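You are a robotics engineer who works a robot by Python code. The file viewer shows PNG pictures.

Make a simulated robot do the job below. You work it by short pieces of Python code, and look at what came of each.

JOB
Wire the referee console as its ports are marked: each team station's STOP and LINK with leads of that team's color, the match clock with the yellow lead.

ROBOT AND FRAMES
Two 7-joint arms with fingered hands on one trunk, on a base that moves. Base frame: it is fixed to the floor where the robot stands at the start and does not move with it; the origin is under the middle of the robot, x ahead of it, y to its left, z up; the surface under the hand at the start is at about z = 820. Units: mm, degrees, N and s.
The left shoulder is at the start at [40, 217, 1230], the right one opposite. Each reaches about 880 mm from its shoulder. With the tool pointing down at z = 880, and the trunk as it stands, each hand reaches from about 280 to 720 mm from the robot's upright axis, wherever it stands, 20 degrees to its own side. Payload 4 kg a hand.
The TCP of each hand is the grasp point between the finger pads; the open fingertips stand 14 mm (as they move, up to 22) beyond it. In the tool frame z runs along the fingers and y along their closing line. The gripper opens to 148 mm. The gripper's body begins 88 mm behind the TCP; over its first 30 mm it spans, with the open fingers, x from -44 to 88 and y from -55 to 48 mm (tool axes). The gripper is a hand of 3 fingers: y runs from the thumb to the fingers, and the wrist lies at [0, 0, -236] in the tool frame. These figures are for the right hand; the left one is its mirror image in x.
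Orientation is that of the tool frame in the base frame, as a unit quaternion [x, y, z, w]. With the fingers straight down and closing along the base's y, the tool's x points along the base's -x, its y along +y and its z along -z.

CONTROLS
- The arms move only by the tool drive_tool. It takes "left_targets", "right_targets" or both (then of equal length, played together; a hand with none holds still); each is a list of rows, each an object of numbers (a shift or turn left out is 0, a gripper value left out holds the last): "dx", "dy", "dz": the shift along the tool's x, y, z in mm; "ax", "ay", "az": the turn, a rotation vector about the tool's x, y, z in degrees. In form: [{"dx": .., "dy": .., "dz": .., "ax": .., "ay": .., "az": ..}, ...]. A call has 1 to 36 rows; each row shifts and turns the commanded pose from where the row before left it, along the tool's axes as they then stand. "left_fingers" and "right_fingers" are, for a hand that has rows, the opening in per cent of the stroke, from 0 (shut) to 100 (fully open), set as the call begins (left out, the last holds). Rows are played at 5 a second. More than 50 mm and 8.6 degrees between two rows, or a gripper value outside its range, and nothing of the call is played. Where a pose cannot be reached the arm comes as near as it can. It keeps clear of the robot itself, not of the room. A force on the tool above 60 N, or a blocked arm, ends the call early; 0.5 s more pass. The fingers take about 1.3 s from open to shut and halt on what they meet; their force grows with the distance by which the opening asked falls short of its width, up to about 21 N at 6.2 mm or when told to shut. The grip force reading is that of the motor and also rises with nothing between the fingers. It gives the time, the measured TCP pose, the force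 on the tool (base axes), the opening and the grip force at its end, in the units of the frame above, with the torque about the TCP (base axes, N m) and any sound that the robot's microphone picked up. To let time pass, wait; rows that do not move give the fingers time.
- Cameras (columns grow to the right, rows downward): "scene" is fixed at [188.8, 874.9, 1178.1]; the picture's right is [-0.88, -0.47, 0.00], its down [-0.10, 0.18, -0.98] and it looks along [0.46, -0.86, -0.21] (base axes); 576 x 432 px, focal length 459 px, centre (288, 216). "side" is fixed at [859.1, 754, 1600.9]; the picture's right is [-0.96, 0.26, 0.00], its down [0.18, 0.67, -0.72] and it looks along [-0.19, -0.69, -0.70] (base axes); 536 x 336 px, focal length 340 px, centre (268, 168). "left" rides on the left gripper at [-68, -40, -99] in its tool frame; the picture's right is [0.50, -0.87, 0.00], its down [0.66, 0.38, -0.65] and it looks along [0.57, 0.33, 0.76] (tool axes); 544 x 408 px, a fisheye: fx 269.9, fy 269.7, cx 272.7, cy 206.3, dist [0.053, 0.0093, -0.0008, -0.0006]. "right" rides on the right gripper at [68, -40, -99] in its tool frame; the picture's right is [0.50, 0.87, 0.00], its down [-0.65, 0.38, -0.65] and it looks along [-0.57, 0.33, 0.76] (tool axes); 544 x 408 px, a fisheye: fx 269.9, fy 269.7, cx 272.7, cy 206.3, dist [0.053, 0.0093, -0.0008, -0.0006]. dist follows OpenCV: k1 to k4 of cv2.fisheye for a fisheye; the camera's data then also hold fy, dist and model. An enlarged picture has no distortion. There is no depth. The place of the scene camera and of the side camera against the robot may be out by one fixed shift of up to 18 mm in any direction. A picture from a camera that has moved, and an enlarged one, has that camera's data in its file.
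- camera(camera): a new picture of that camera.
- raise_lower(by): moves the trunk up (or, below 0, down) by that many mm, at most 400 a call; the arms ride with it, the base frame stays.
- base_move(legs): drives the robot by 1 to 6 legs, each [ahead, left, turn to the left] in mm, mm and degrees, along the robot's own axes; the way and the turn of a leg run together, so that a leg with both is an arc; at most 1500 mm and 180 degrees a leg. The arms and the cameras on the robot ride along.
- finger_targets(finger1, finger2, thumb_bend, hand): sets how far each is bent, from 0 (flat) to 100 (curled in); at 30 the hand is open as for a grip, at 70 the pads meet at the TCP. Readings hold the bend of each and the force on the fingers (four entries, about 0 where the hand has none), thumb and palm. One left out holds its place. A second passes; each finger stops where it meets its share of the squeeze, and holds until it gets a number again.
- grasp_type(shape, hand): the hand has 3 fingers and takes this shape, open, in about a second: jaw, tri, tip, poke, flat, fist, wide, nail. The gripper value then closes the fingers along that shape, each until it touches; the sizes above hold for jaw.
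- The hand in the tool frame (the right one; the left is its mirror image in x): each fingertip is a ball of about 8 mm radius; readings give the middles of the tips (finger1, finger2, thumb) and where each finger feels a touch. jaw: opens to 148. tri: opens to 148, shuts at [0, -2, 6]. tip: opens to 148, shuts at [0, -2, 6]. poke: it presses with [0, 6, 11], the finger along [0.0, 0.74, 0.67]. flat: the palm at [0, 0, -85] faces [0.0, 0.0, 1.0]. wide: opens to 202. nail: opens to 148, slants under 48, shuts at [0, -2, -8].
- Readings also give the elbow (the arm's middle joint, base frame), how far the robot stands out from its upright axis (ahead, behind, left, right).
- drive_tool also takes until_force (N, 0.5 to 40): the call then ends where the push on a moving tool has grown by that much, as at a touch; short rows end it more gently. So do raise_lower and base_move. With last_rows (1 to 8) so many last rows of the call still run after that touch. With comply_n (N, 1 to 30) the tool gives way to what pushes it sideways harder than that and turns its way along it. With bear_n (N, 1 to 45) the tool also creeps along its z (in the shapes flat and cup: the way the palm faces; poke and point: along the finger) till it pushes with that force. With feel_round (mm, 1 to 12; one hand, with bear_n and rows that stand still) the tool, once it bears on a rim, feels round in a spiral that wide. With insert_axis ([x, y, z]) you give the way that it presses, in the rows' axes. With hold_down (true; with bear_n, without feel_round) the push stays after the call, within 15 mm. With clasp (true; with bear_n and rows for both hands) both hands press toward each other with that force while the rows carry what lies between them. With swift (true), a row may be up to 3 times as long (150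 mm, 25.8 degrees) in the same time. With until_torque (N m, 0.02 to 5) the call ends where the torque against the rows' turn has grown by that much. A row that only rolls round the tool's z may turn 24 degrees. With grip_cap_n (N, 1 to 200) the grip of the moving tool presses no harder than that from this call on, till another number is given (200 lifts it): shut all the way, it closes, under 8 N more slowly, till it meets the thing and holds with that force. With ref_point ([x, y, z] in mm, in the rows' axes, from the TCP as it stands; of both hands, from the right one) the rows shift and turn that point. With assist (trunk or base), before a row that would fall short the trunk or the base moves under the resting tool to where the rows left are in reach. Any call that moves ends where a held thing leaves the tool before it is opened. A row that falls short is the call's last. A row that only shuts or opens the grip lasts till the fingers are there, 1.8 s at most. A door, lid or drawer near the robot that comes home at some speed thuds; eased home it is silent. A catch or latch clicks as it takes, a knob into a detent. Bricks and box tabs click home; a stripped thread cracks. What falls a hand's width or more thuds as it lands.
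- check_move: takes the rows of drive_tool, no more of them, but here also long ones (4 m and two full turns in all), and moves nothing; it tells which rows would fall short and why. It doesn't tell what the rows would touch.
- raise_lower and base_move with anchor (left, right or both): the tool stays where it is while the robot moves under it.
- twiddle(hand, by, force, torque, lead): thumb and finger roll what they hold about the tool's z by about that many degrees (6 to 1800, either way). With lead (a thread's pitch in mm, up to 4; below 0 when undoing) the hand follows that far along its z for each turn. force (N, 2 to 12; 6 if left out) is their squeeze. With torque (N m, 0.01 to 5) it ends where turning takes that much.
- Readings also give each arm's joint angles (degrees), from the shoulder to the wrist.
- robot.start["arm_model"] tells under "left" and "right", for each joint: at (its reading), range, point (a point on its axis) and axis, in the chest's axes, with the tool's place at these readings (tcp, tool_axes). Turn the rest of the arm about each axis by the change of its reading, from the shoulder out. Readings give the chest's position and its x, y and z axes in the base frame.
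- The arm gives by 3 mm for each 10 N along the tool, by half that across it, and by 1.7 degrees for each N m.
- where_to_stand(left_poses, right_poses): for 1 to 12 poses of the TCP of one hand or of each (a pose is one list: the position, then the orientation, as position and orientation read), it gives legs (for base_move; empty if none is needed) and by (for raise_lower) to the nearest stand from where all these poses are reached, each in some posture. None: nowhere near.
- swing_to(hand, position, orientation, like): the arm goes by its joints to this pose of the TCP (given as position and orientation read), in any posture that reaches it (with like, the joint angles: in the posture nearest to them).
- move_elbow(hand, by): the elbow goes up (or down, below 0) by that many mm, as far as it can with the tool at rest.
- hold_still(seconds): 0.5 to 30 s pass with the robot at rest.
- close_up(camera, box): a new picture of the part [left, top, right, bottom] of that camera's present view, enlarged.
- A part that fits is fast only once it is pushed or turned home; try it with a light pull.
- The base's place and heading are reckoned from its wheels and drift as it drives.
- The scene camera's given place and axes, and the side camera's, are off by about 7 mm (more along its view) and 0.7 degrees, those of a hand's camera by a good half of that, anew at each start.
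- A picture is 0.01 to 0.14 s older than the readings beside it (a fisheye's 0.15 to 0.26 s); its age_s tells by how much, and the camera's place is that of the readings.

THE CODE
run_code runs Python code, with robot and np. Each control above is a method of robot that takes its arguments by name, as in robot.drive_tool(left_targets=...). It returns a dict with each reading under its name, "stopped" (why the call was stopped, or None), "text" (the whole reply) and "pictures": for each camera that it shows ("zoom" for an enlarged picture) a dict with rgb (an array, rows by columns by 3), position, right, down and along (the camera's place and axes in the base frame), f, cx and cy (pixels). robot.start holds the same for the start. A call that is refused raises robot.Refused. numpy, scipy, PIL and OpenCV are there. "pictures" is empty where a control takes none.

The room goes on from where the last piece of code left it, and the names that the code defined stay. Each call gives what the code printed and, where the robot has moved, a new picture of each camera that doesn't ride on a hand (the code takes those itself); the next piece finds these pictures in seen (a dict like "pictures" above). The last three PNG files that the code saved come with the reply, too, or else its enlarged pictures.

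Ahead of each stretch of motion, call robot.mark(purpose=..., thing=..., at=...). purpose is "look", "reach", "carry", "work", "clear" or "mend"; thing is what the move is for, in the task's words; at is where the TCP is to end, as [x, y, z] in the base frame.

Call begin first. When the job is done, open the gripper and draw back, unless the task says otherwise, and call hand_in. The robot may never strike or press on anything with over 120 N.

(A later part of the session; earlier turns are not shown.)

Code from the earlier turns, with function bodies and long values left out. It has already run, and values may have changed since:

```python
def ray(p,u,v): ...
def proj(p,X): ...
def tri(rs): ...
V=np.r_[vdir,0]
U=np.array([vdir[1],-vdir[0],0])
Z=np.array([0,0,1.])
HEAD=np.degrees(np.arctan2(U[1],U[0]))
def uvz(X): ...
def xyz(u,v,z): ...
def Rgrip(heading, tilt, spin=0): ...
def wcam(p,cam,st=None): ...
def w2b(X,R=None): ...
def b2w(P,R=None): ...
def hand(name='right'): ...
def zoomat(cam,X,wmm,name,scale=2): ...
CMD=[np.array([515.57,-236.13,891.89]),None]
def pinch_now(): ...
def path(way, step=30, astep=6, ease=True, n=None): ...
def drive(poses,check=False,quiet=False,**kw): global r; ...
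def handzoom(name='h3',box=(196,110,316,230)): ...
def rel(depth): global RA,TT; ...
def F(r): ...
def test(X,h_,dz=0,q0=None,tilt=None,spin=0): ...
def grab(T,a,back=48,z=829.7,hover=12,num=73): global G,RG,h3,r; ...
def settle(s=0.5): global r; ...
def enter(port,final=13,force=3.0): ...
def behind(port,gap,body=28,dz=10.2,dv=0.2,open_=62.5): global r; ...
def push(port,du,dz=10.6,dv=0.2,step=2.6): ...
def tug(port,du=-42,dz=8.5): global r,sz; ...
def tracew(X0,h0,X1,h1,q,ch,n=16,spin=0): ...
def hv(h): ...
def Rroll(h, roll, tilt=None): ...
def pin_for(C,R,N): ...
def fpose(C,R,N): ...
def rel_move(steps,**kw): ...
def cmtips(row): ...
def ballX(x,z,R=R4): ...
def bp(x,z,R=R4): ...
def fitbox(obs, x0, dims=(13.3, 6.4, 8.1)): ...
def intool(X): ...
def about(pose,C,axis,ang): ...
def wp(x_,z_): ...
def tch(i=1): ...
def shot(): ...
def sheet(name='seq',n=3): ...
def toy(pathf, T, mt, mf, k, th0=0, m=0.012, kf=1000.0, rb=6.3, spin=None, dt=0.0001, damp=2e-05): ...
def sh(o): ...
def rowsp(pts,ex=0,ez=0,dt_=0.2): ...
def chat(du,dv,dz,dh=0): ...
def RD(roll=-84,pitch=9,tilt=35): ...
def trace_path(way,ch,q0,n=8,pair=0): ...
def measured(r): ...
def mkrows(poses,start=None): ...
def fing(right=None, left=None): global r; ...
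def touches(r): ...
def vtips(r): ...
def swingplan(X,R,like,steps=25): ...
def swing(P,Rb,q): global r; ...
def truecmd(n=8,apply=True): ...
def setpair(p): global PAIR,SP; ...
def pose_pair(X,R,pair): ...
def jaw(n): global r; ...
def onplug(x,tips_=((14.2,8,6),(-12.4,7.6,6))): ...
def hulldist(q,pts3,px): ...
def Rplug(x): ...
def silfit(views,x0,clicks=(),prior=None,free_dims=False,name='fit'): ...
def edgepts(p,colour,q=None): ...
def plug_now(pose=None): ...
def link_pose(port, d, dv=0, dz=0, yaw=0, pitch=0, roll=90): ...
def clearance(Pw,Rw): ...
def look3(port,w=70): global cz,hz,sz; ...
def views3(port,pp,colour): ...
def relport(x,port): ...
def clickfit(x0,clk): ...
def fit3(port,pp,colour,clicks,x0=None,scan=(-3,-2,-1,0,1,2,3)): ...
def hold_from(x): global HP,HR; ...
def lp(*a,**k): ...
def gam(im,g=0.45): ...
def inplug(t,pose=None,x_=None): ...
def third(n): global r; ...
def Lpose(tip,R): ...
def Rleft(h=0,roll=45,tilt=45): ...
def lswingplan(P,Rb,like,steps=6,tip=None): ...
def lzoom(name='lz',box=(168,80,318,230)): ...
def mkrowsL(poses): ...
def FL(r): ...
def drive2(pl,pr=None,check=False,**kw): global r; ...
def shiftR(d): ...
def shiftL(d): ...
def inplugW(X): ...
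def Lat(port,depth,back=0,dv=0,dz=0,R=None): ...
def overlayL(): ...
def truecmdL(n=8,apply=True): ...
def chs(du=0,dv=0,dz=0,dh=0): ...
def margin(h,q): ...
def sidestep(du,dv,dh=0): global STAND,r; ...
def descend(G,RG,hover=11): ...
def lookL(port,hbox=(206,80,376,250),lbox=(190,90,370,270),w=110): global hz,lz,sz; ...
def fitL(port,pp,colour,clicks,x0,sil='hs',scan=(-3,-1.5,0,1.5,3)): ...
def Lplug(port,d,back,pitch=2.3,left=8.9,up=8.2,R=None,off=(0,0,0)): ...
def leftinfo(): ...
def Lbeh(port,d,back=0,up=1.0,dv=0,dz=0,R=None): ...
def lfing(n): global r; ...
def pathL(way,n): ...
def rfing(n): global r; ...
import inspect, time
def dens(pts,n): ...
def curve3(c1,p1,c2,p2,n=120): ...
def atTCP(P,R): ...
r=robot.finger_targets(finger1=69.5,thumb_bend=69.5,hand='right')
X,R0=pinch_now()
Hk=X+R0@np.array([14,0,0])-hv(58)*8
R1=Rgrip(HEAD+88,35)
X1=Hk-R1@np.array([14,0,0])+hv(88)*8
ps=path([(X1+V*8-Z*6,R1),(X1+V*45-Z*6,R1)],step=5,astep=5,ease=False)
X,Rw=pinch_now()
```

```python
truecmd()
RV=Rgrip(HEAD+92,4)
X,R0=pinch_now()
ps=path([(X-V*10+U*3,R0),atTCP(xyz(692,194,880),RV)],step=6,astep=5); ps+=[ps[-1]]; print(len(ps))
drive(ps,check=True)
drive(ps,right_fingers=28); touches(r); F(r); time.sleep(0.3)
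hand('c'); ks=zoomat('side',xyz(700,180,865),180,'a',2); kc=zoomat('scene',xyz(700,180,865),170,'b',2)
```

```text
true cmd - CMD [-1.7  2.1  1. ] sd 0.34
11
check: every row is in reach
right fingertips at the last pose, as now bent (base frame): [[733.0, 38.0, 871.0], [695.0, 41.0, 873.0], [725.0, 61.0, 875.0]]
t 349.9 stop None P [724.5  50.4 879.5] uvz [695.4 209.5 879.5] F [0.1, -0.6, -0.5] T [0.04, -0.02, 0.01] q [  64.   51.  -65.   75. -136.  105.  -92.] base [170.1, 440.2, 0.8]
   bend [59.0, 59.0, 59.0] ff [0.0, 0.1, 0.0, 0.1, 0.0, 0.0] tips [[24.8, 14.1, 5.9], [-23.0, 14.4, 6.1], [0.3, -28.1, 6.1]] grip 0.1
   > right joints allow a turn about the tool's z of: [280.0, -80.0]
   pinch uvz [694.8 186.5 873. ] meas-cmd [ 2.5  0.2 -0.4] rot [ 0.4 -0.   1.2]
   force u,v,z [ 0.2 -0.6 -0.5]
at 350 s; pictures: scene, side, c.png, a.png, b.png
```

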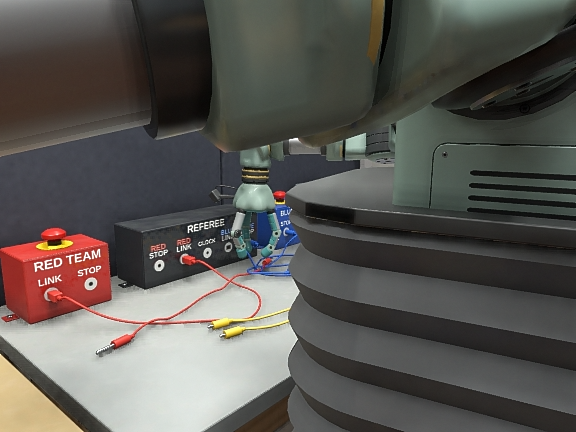

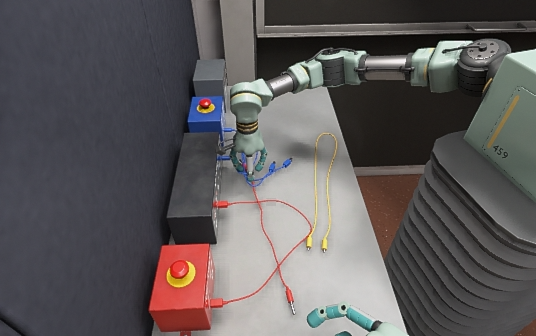

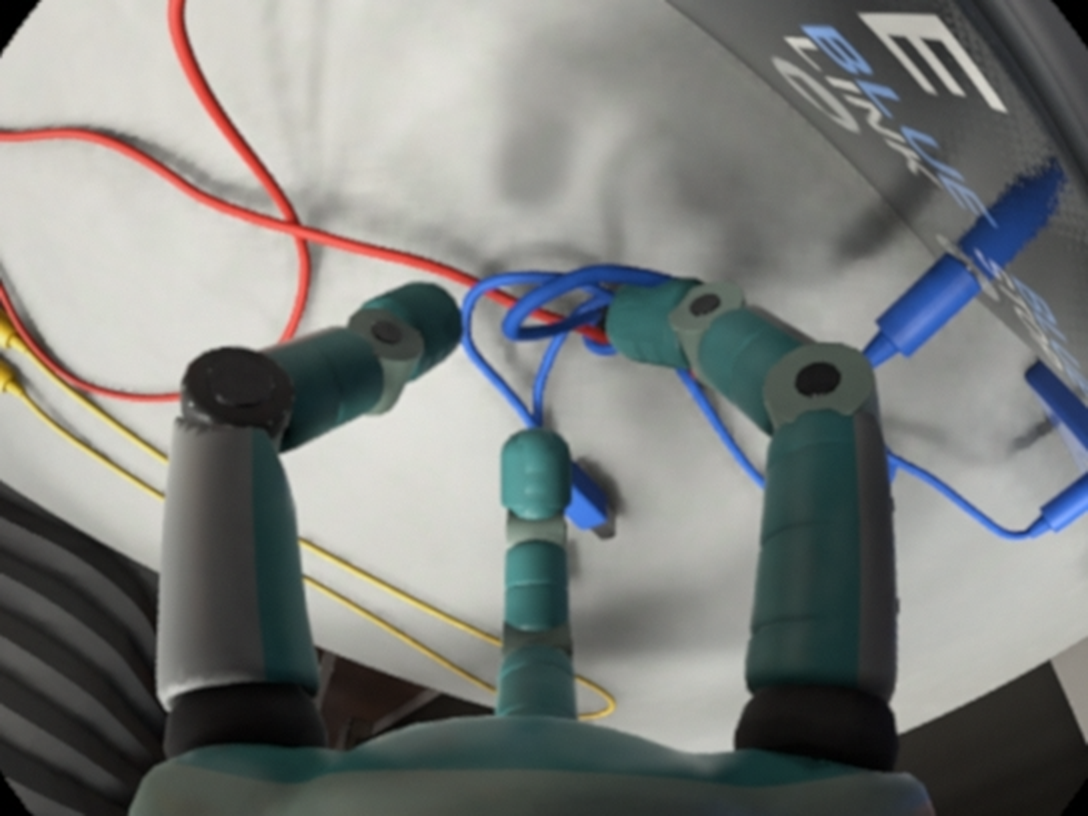

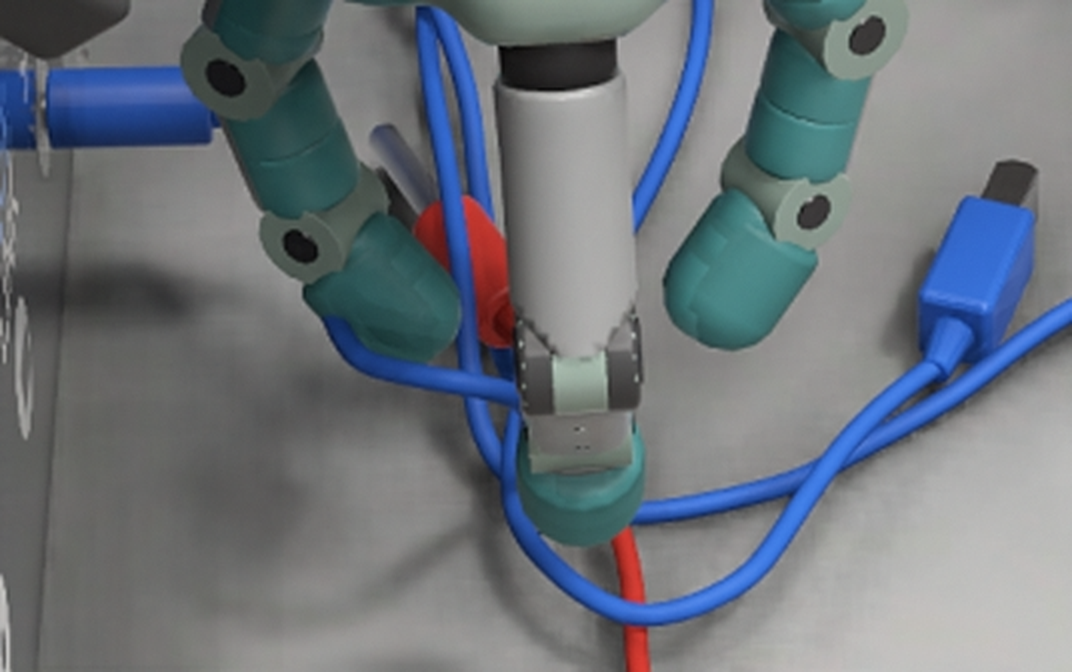

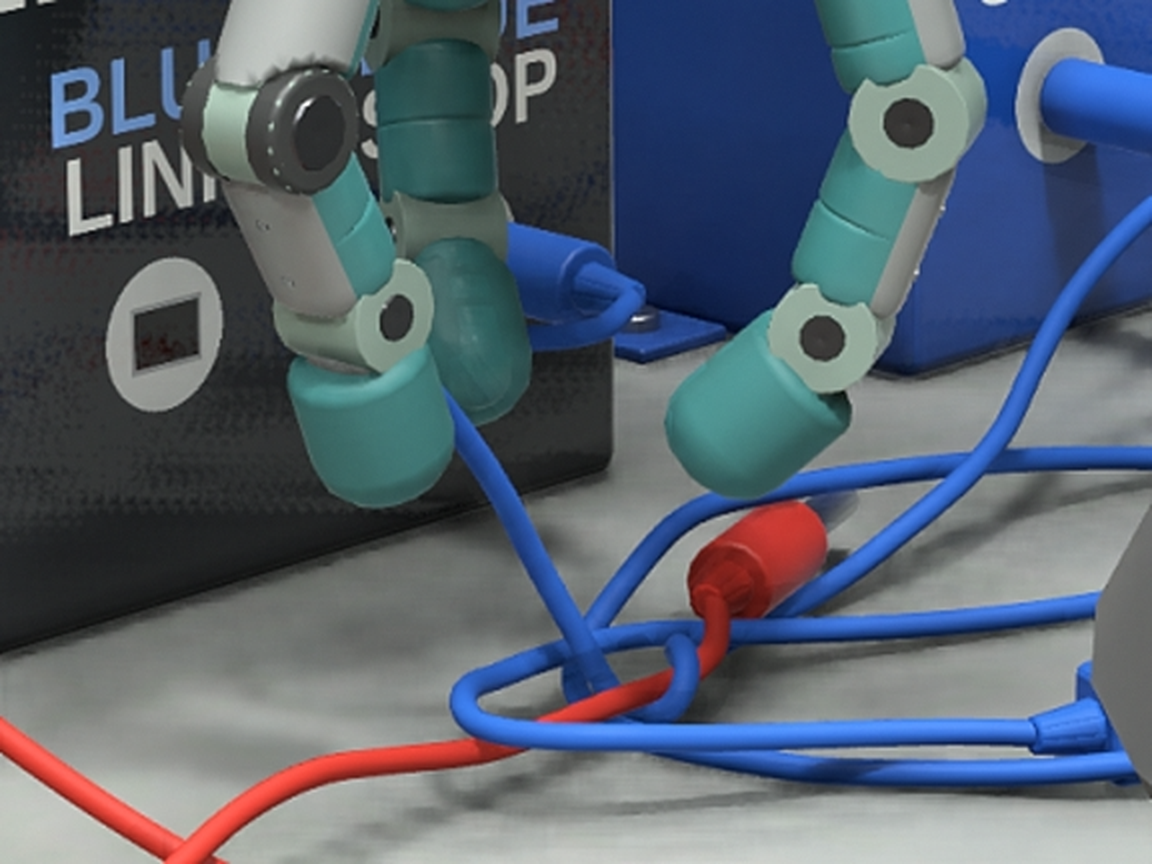

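```python
hz=handzoom('hz',(220,100,350,230))
```

```text
at 350 s; pictures: hz.png
```

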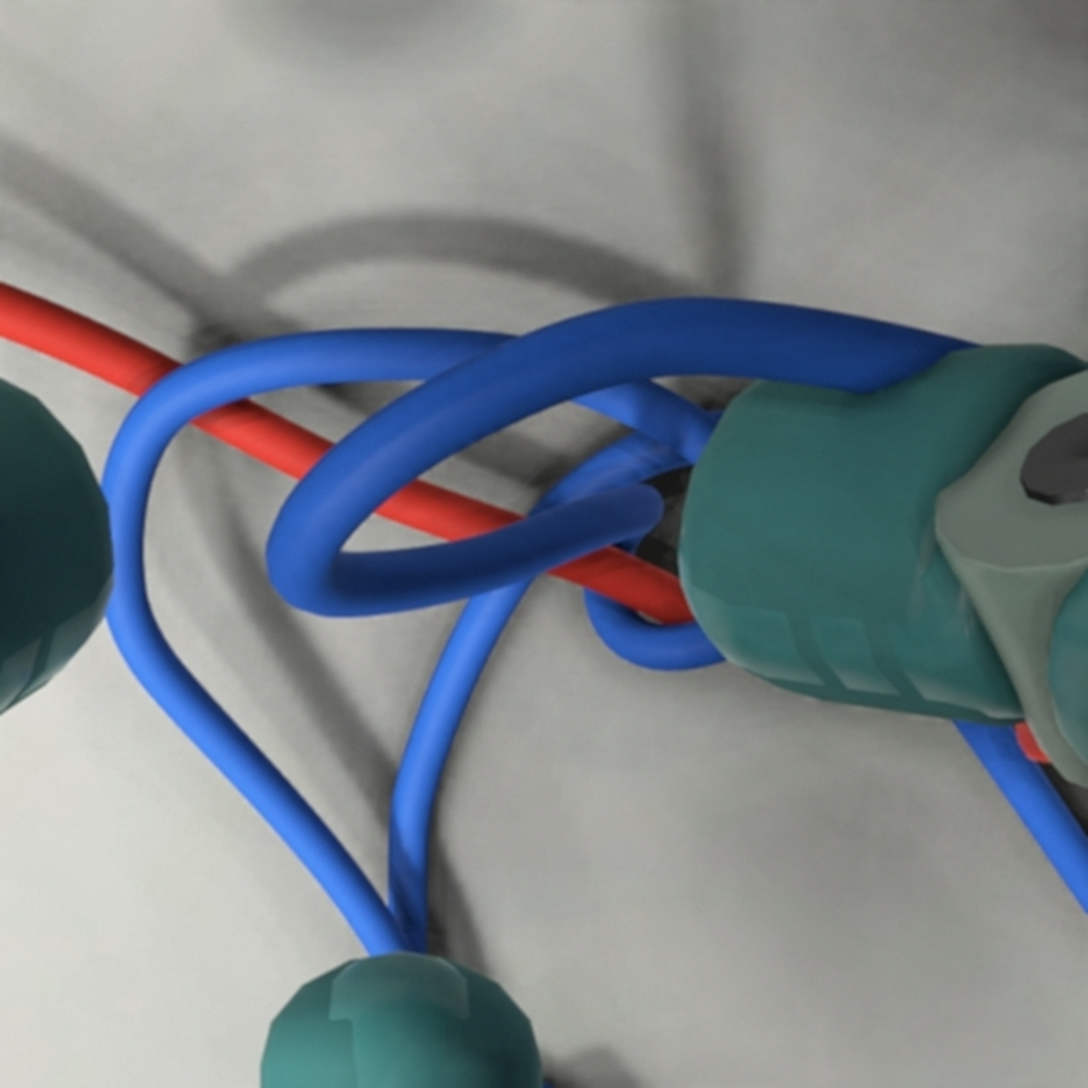

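```python
ch,cs_,cc_=wcam(hz,'right'),wcam(ks,'side'),wcam(kc,'scene')
pts=[(900,365),(700,335),(560,365),(440,415),(350,480),(305,545),(320,582),(400,582),(500,558),(580,528),(640,505)]
sc=dens([(440,398),(480,460),(515,520),(550,590),(585,655),(605,690)],200); sd=dens([(335,320),(355,352),(400,372),(460,382),(515,392)],200)
for p in dens(pts,22):
    o=[]
    for c,cur in ((cc_,sc),(cs_,sd)):
        res=[tri([ray(ch,*p),ray(c,*q)]) for q in cur]; k=int(np.argmin([x[1][0] for x in res])); o.append((uvz(res[k][0]),round(res[k][1][0],1),k))
    print(np.round(p),o)
```

```text
[900. 365.] [(array([728.7, 181.7, 864.2]), 1.5, 0), (array([731. , 184.8, 868.9]), 0.1, 28)]
[851. 350.] [(array([727.4, 184.1, 864.6]), 2.4, 0), (array([730.9, 188.9, 872.6]), 0.4, 28)]
[802. 341.] [(array([725.9, 186.4, 865.1]), 3.0, 0), (array([730.8, 192.6, 876.3]), 0.5, 27)]
[753. 336.] [(array([724.3, 188.7, 865.6]), 3.6, 0), (array([730.6, 195.9, 879.5]), 0.5, 27)]
[704. 335.] [(array([722.6, 190.9, 866.2]), 4.1, 0), (array([730.3, 198.9, 882.6]), 0.5, 27)]
[656. 339.] [(array([720.8, 193. , 866.9]), 4.4, 0), (array([729.8, 201.6, 885.2]), 0.3, 28)]
[607. 351.] [(array([718.8, 195. , 867.7]), 4.5, 0), (array([730.1, 204.7, 890.2]), 0.0, 19)]
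[559. 365.] [(array([716.8, 197. , 868.6]), 4.5, 0), (array([730.9, 207.8, 897.1]), 0.0, 2)]
[513. 381.] [(array([714.7, 198.9, 869.4]), 4.5, 0), (array([724.4, 206.4, 885.3]), 0.0, 66)]
[467. 401.] [(array([712.6, 200.8, 870.2]), 4.3, 0), (array([722.2, 207.7, 885.5]), 0.0, 79)]
[424. 424.] [(array([710.5, 202.5, 871.1]), 4.0, 0), (array([720.1, 208.8, 885.9]), 0.0, 92)]
[382. 452.] [(array([708.4, 204. , 872. ]), 3.6, 0), (array([717.7, 209.8, 886. ]), 0.0, 107)]
[345. 485.] [(array([706.2, 205.3, 873. ]), 3.1, 0), (array([715. , 210.4, 885.9]), 0.0, 123)]
[311. 525.] [(array([703.9, 206.5, 874. ]), 2.3, 0), (array([711.6, 210.5, 885.1]), 0.0, 144)]
[313. 575.] [(array([702.6, 206. , 874.8]), 0.9, 0), (array([706.9, 208. , 881.2]), 0.0, 174)]
[351. 582.] [(array([703.8, 204.3, 874.5]), 0.3, 0), (array([706.1, 205.4, 878.3]), 0.0, 180)]
[405. 582.] [(array([689.5, 194.2, 843.8]), 0.0, 143), (array([706.1, 202. , 874.8]), 0.0, 181)]
[454. 573.] [(array([696.1, 193.6, 851.4]), 0.0, 103), (array([706.9, 199.3, 872.3]), 0.0, 177)]
[501. 558.] [(array([704.7, 194.8, 862.8]), 0.0, 45), (array([708.6, 197.1, 870.6]), 0.0, 167)]
[548. 541.] [(array([708.2, 193.5, 864.4]), 0.0, 33), (array([710.3, 194.9, 869. ]), 0.0, 157)]
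[594. 523.] [(array([700.6, 184.7, 841.4]), 0.0, 133), (array([712.3, 192.9, 867.5]), 0.0, 146)]
[640. 505.] [(array([714.9, 191.3, 867.5]), 0.0, 10), (array([714.2, 190.8, 865.9]), 0.0, 135)]
at 350 s; pictures: none, as the robot has not moved
```

```python
truecmd()
A_,B_=xyz(704.5,204.5,875),xyz(694,177,826)
for q in [(480,460),(515,520),(550,590)]:
    X,e=tri([ray(cc_,*q),(A_,(B_-A_)/np.linalg.norm(B_-A_))]); print(uvz(X),e)
RV=Rgrip(HEAD+98,-6); P=xyz(700,195.5,859)
ps=path([atTCP(P-RV[:,2]*6,RV)],step=4,astep=3); ps+=[ps[-1]]; print(len(ps))
drive(ps); touches(r); F(r); time.sleep(0.3)
hz=handzoom('hz',(220,100,350,230)); ks=zoomat('side',xyz(700,190,860),130,'a',2); kc=zoomat('scene',xyz(700,190,860),130,'b',2)
```

```text
true cmd - CMD [0.3 0.4 0.1] sd 0.33
[702.  198.1 864.2] [0.3333148274408066, 0.33331482744074886]
[700.  192.8 854.4] [0.1422923937165277, 0.14229239371646896]
[697.9 187.1 843.2] [0.44070463917597225, 0.4407046391761873]
7
t 351.6 stop None P [732.6  53.4 864.1] uvz [702.6 214.2 864.1] F [0.0, -0.1, -0.3] T [-0.01, -0.02, 0.01] q [  67.   47.  -73.   74. -144.  107.  -94.] base [170.1, 440.2, 0.8]
   bend [59.0, 59.0, 59.0] ff [0.0, 0.0, 0.0, 0.0, 0.0, 0.0] tips [[24.8, 14.1, 5.9], [-23.0, 14.4, 6.1], [0.3, -28.1, 6.1]] grip 0.0
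   > right joints allow a turn about the tool's z of: [280.0, -90.0]
   pinch uvz [702.7 189.2 859.3] meas-cmd [ 1.8  1.9 -0.5] rot [0.4 0.2 1.3]
   force u,v,z [ 0.  -0.1 -0.3]
at 352 s; pictures: scene, side, hz.png, a.png, b.png
```

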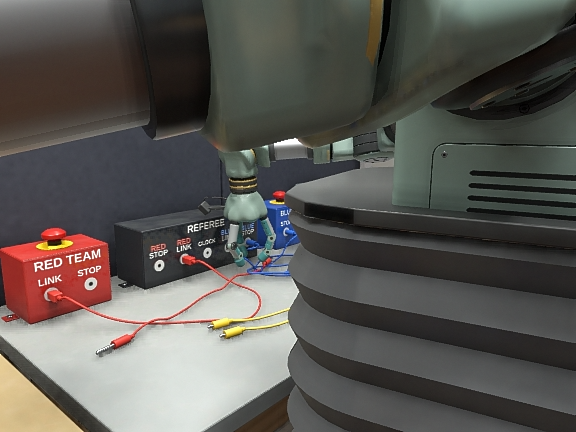

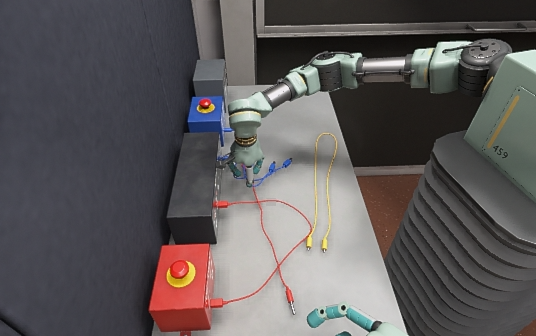

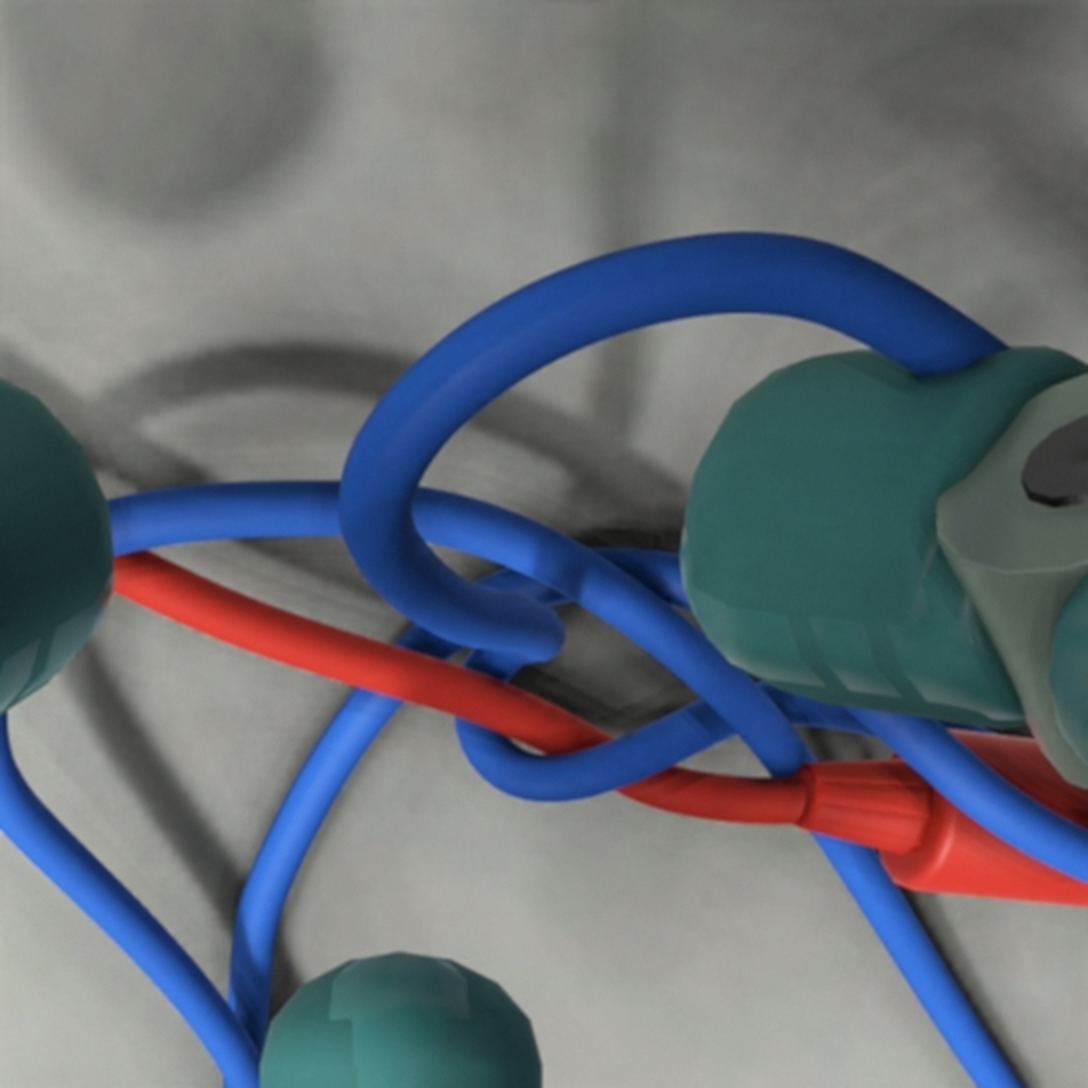

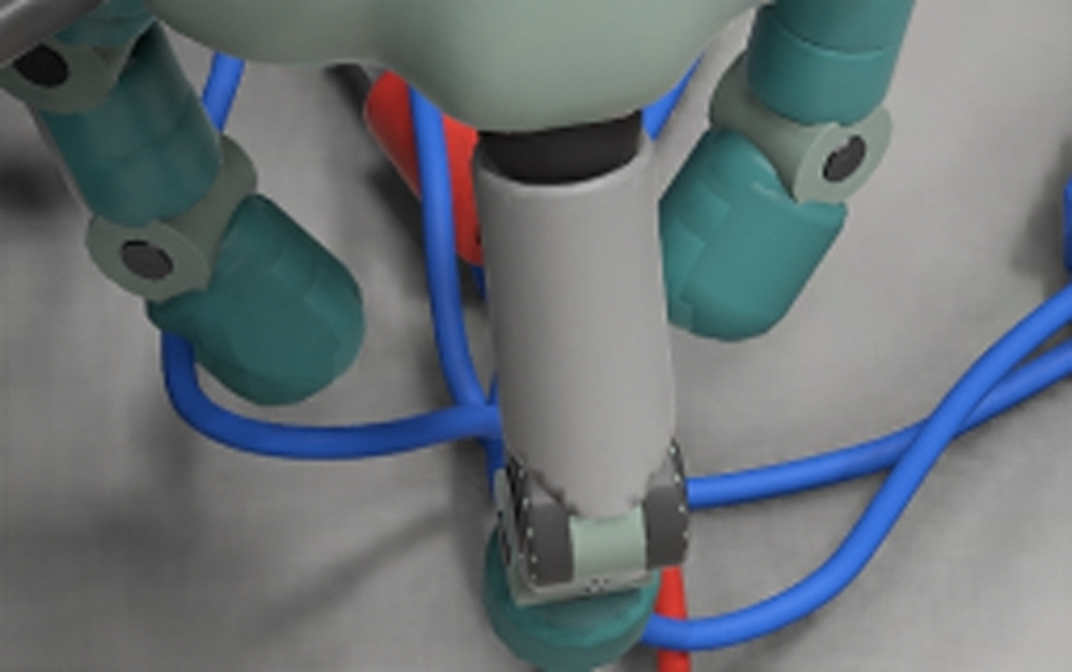

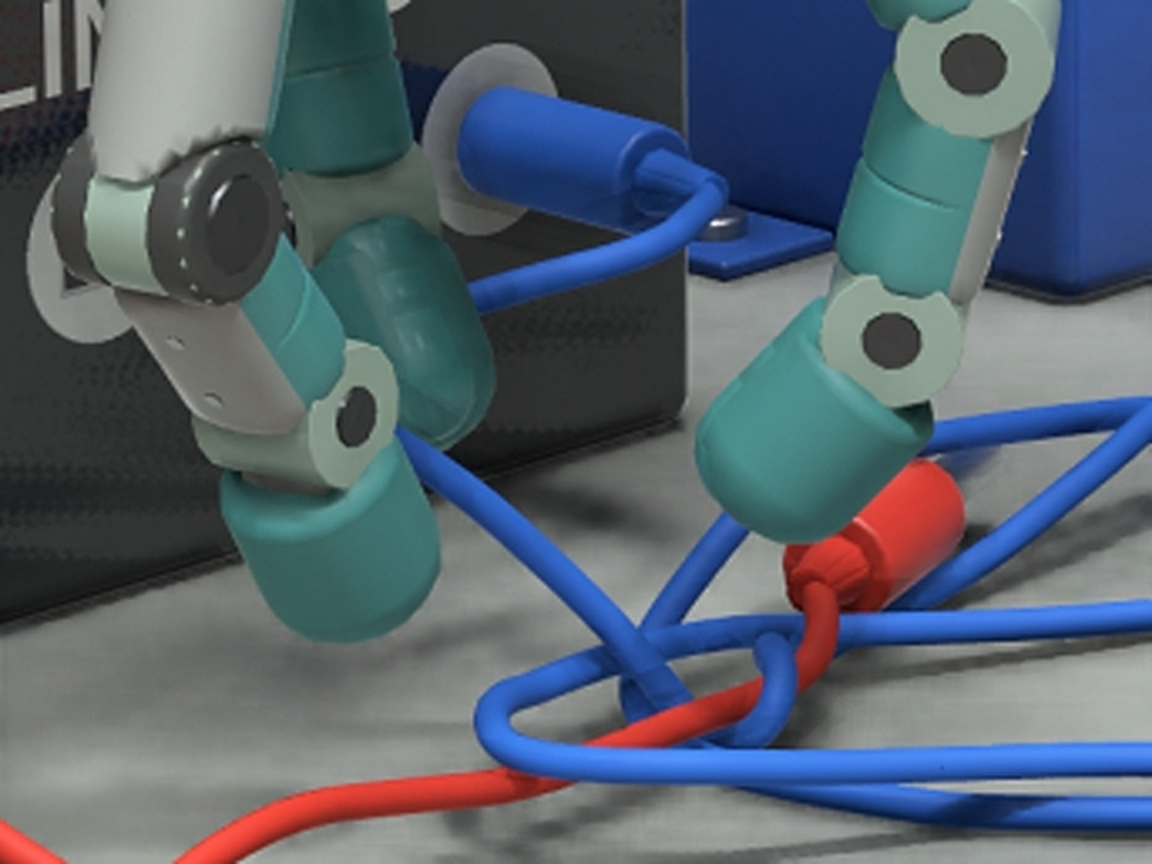

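```python
ch,cs_,cc_=wcam(hz,'right'),wcam(ks,'side'),wcam(kc,'scene')
Pm,Rm=b2w(*measured(r))
print('centre px',proj(ch,Pm+Rm@[0,0,6]),proj(cc_,Pm+Rm@[0,0,6]))
pts=[(960,350),(850,290),(740,272),(620,292),(500,345),(415,420),(378,500),(395,565),(450,612),(530,632)]
sc=dens([(398,440),(460,482),(520,535),(580,595),(640,660),(680,700)],200); sd=dens([(178,335),(182,390),(215,425),(300,443),(400,438),(495,418)],200)
for p in dens(pts,24):
    o=[]
    for c,cur in ((cc_,sc),(cs_,sd)):
        res=[tri([ray(ch,*p),ray(c,*q)]) for q in cur]; k=int(np.argmin([x[1][0] for x in res])); o.append((uvz(res[k][0]),Rm.T@(res[k][0]-Pm),round(res[k][1][0],1),k))
    print(np.round(p),*o[0],'|',*o[1])
```

```text
centre px [391.5 751. ] [517.5 457.3]
[960. 350.] [739.2 181.6 848.3] [34.9 21.  18.2] 1.3 0 | [731.8 157.9 809.9] [23.8 39.3 58.5] 0.0 100
[927. 326.] [738.5 183.5 848.2] [34.4 19.  18. ] 2.3 0 | [743.  195.1 862.9] [40.7  9.7  2.4] 0.0 13
[892. 306.] [737.6 185.4 848.3] [33.9 17.  17.7] 3.3 0 | [742.7 197.8 863.3] [40.9  7.1  1.7] 0.0 20
[856. 292.] [736.5 187.3 848.6] [33.1 15.  17.3] 4.0 0 | [737.8 188.7 844. ] [34.6 13.4 21.8] 0.0 64
[818. 282.] [735.3 189.2 849. ] [32.2 12.9 16.7] 4.6 0 | [738.6 195.4 851.7] [36.5  7.7 13.5] 0.0 57
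[778. 275.] [733.9 191.2 849.4] [31.2 10.8 16.1] 5.2 0 | [741.5 206.4 867.9] [41.  -1.1 -3.7] 0.0 34
[739. 272.] [732.5 193.1 849.9] [30.1  8.8 15.3] 5.6 0 | [740.9 209.  869.7] [40.8 -3.6 -5.8] 0.0 37
[699. 275.] [730.9 194.9 850.5] [28.8  6.8 14.5] 5.9 0 | [738.7 208.6 866.1] [38.6 -3.9 -2.2] 0.0 50
[660. 283.] [729.3 196.7 851.2] [27.4  4.8 13.7] 6.0 0 | [740.8 216.2 878.7] [ 41.8  -9.8 -15.4] 0.0 31
[621. 292.] [727.6 198.4 851.9] [26.1  3.  12.8] 6.1 0 | [740.6 219.  882.4] [ 42.1 -12.2 -19.4] 0.0 28
[583. 303.] [725.9 200.  852.6] [24.7  1.2 12. ] 6.1 0 | [740.3 221.6 885.8] [ 42.2 -14.4 -23.1] 0.0 25
[546. 320.] [724.2 201.5 853.3] [23.2 -0.5 11. ] 6.0 0 | [733.7 215.  870.1] [ 34.7 -10.6  -6.9] 0.0 72
[511. 338.] [722.4 202.9 854.1] [21.7 -2.1 10.1] 5.8 0 | [732.  215.9 870.4] [ 33.2 -11.7  -7.2] 0.0 79
[478. 360.] [720.7 204.2 854.9] [20.2 -3.5  9.2] 5.6 0 | [739.7 227.8 895.8] [ 42.6 -19.7 -33.6] 0.0 13
[446. 385.] [718.9 205.4 855.7] [18.6 -4.9  8.2] 5.1 0 | [728.2 216.8 870.5] [ 29.6 -13.2  -7.5] 0.0 95
[419. 414.] [717.3 206.3 856.5] [17.1 -6.   7.3] 4.6 0 | [726.2 216.8 870.4] [ 27.6 -13.6  -7.4] 0.0 104
[397. 447.] [715.6 207.  857.4] [15.6 -6.9  6.4] 3.9 0 | [723.9 216.4 870. ] [ 25.2 -13.5  -7. ] 0.0 114
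[380. 485.] [714.1 207.5 858.3] [14.2 -7.5  5.4] 3.1 0 | [721.  215.1 868.6] [ 22.2 -12.8  -5.5] 0.0 127
[381. 523.] [713.1 207.1 859. ] [13.2 -7.3  4.7] 2.0 0 | [718.  212.4 866. ] [ 18.8 -10.9  -2.7] 0.0 141
[393. 562.] [712.6 206.3 859.6] [12.5 -6.5  4.2] 0.9 0 | [714.5 208.4 862.3] [14.8 -8.   1.4] 0.0 157
[418. 592.] [712.2 204.5 859.2] [11.8 -4.8  4.7] 0.0 5 | [711.8 204.  858.4] [11.3 -4.5  5.6] 0.0 170
[453. 613.] [710.  199.5 854.9] [ 8.9 -0.6  9.5] 0.0 34 | [709.5 198.9 853.8] [ 8.3 -0.3 10.6] 0.0 181
[489. 626.] [707.2 193.2 848.1] [ 5.1  4.5 16.8] 0.0 74 | [707.7 193.7 849.1] [ 5.7  4.1 15.8] 0.0 190
[530. 632.] [701.6 182.5 834.4] [-2.  12.7 31.4] 0.0 150 | [706.3 188.1 843.9] [ 3.4  8.9 21.5] 0.0 197
at 352 s; pictures: none, as the robot has not moved
```

```python
truecmd()
P0,R0=b2w(*CMD)
drive([w2b(P0+xyz(4.5,1.5,-4)*k,R0) for k in (.3,.7,1,1,1)],right_fingers=11); touches(r); F(r); time.sleep(0.3)
hz=handzoom('hz',(220,100,350,230)); ks=zoomat('side',xyz(705,195,855),130,'a',2); kc=zoomat('scene',xyz(705,195,855),130,'b',2)
ch,cs_,cc_=wcam(hz,'right'),wcam(ks,'side'),wcam(kc,'scene'); Pm,Rm=b2w(*measured(r))
print('centre px',proj(ch,Pm+Rm@[0,0,6]),proj(cs_,Pm+Rm@[0,0,6]),proj(cc_,Pm+Rm@[0,0,6]))
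```

```text
true cmd - CMD [-0.2  0.3 -0.1] sd 0.32
t 352.7 stop None P [736.2  53.4 860.2] uvz [706.1 215.  860.2] F [0.1, 0.9, 0.4] T [-0.01, -0.02, -0.02] q [  67.   46.  -73.   72. -144.  106.  -94.] base [170.1, 440.2, 0.8]
   bend [66.0, 66.0, 66.0] ff [0.0, 0.1, 0.0, 0.1, 0.0, 0.0] tips [[13.9, 8.6, 6.2], [-13.2, 8.5, 5.9], [0.6, -15.8, 6.2]] grip 0.1
   > right joints allow a turn about the tool's z of: [280.0, -90.0]
   pinch uvz [707.  190.3 855.3] meas-cmd [ 1.6  1.2 -0.5] rot [0.5 0.1 1.3]
   force u,v,z [-0.  -0.1  0. ]
centre px [388.  756.3] [530.6 362.1] [547.1 443.2]
at 353 s; pictures: scene, side, hz.png, a.png, b.png
```

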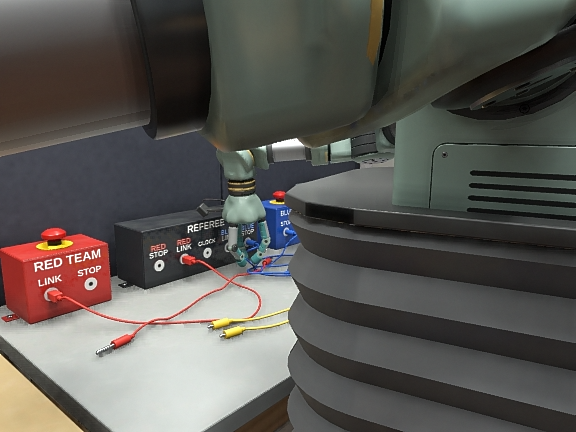

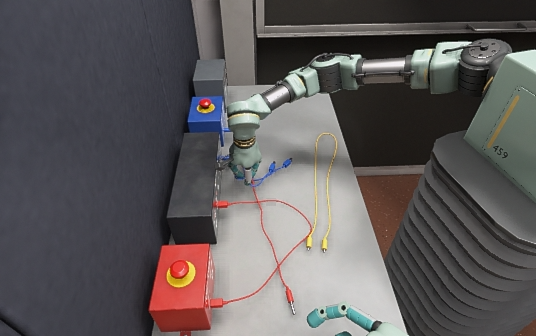

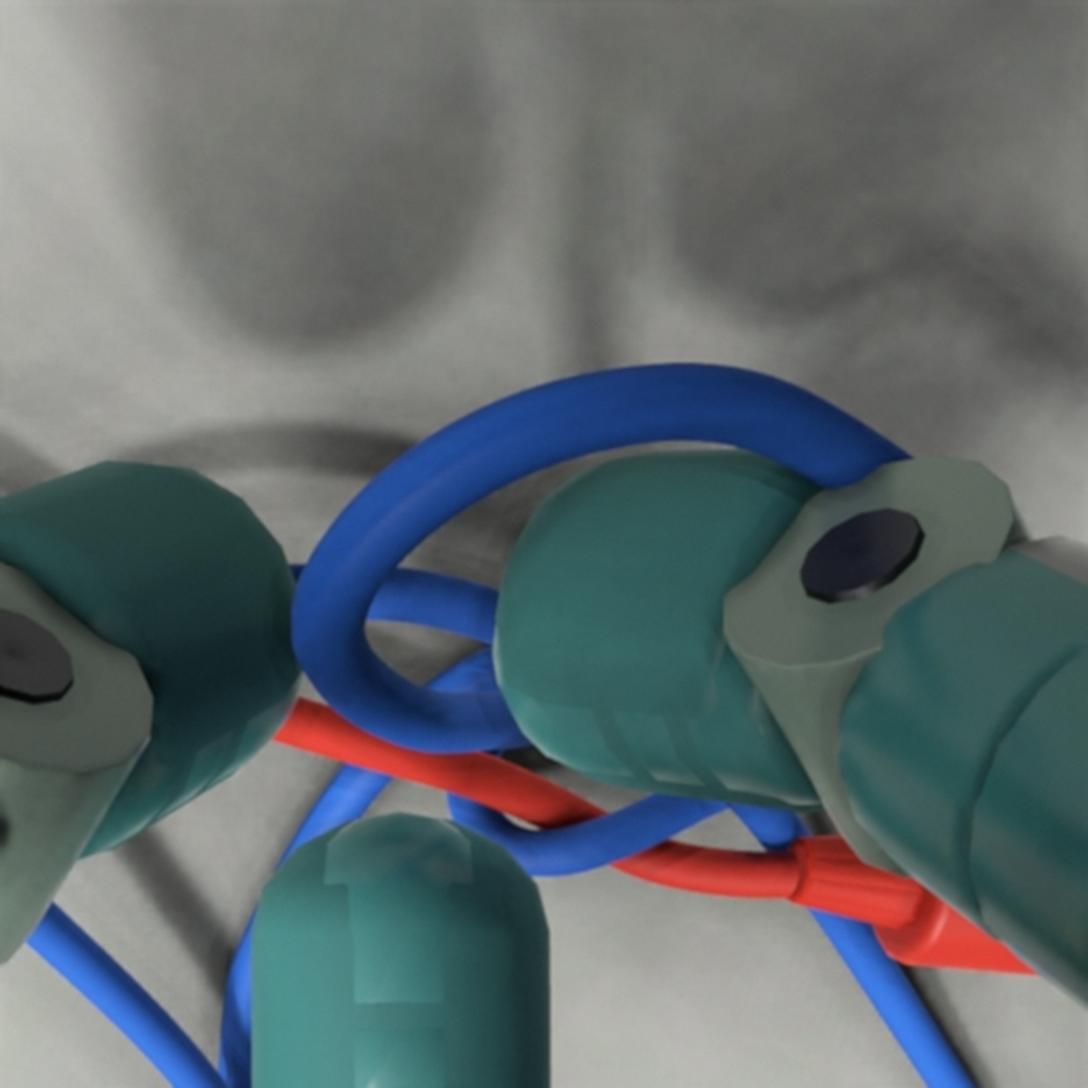

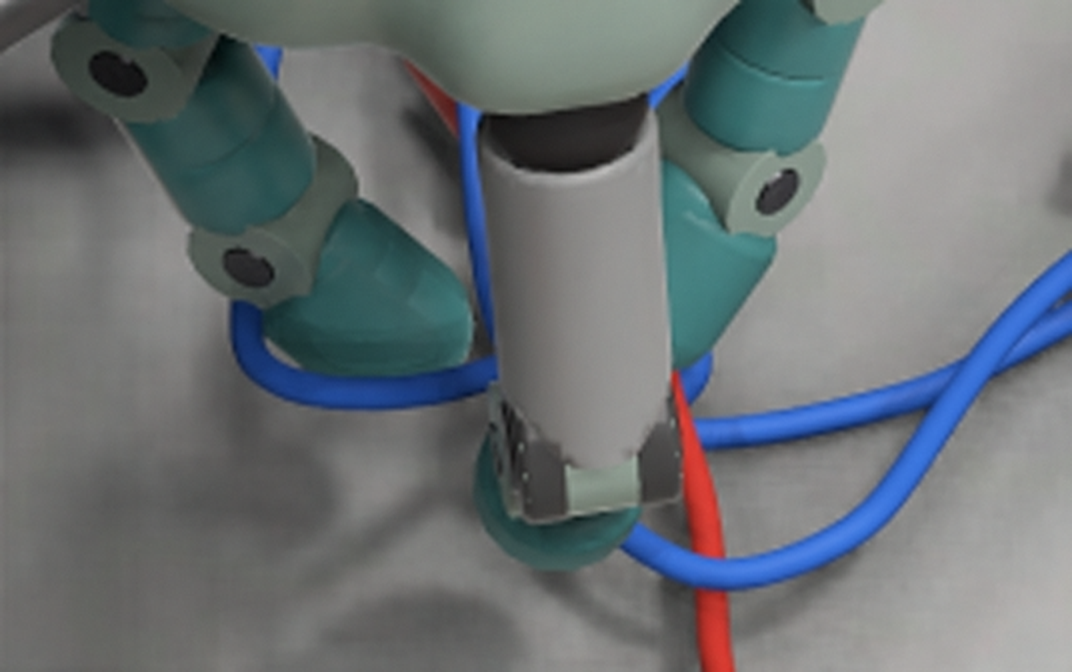

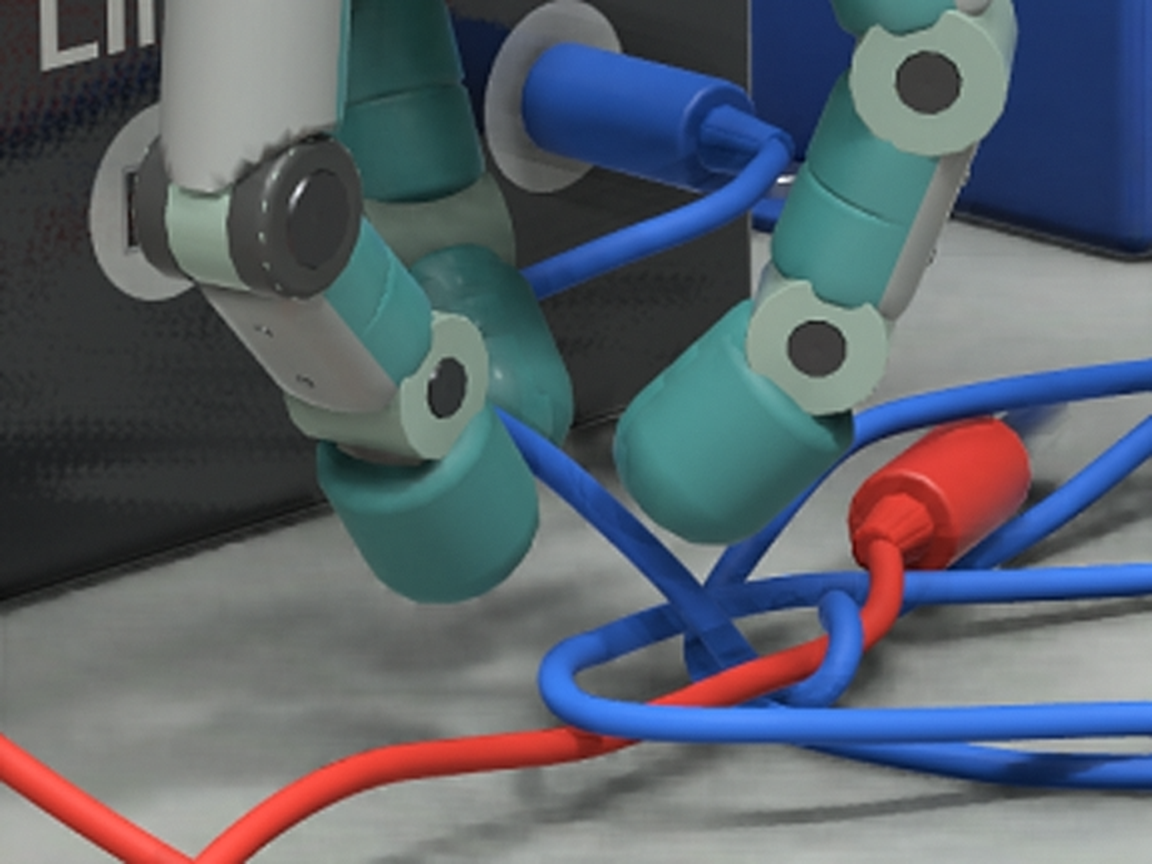

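```python
P0,R0=b2w(*CMD)
drive([w2b(P0+xyz(1.0,0.5,0)*k,R0) for k in (1,1,1,1)],right_fingers=0); touches(r); F(r); time.sleep(0.3)
hz=handzoom('hz',(220,100,350,230)); kc=zoomat('scene',xyz(705,195,855),130,'b',2)
```

```text
t 354.1 stop None P [736.8  54.4 860.8] uvz [706.5 216.1 860.8] F [0.0, -0.1, 0.4] T [-0.02, 0.0, 0.02] q [  67.   46.  -73.   72. -144.  106.  -94.] base [170.1, 440.2, 0.8]
   bend [69.0, 70.0, 70.0] ff [0.1, 0.0, 0.0, 0.1, 0.0, 0.1] tips [[8.5, 4.1, 8.3], [-5.9, 2.9, 8.3], [-0.1, -5.6, 7.0]] grip 20.5
   > right joints allow a turn about the tool's z of: [280.0, -90.0]
   pinch uvz [707.8 191.1 854.8] meas-cmd [ 1.5  1.4 -0.9] rot [0.5 0.1 1.3]
   force u,v,z [-0.1 -0.   0.1]
at 354 s; pictures: scene, side, hz.png, b.png
```

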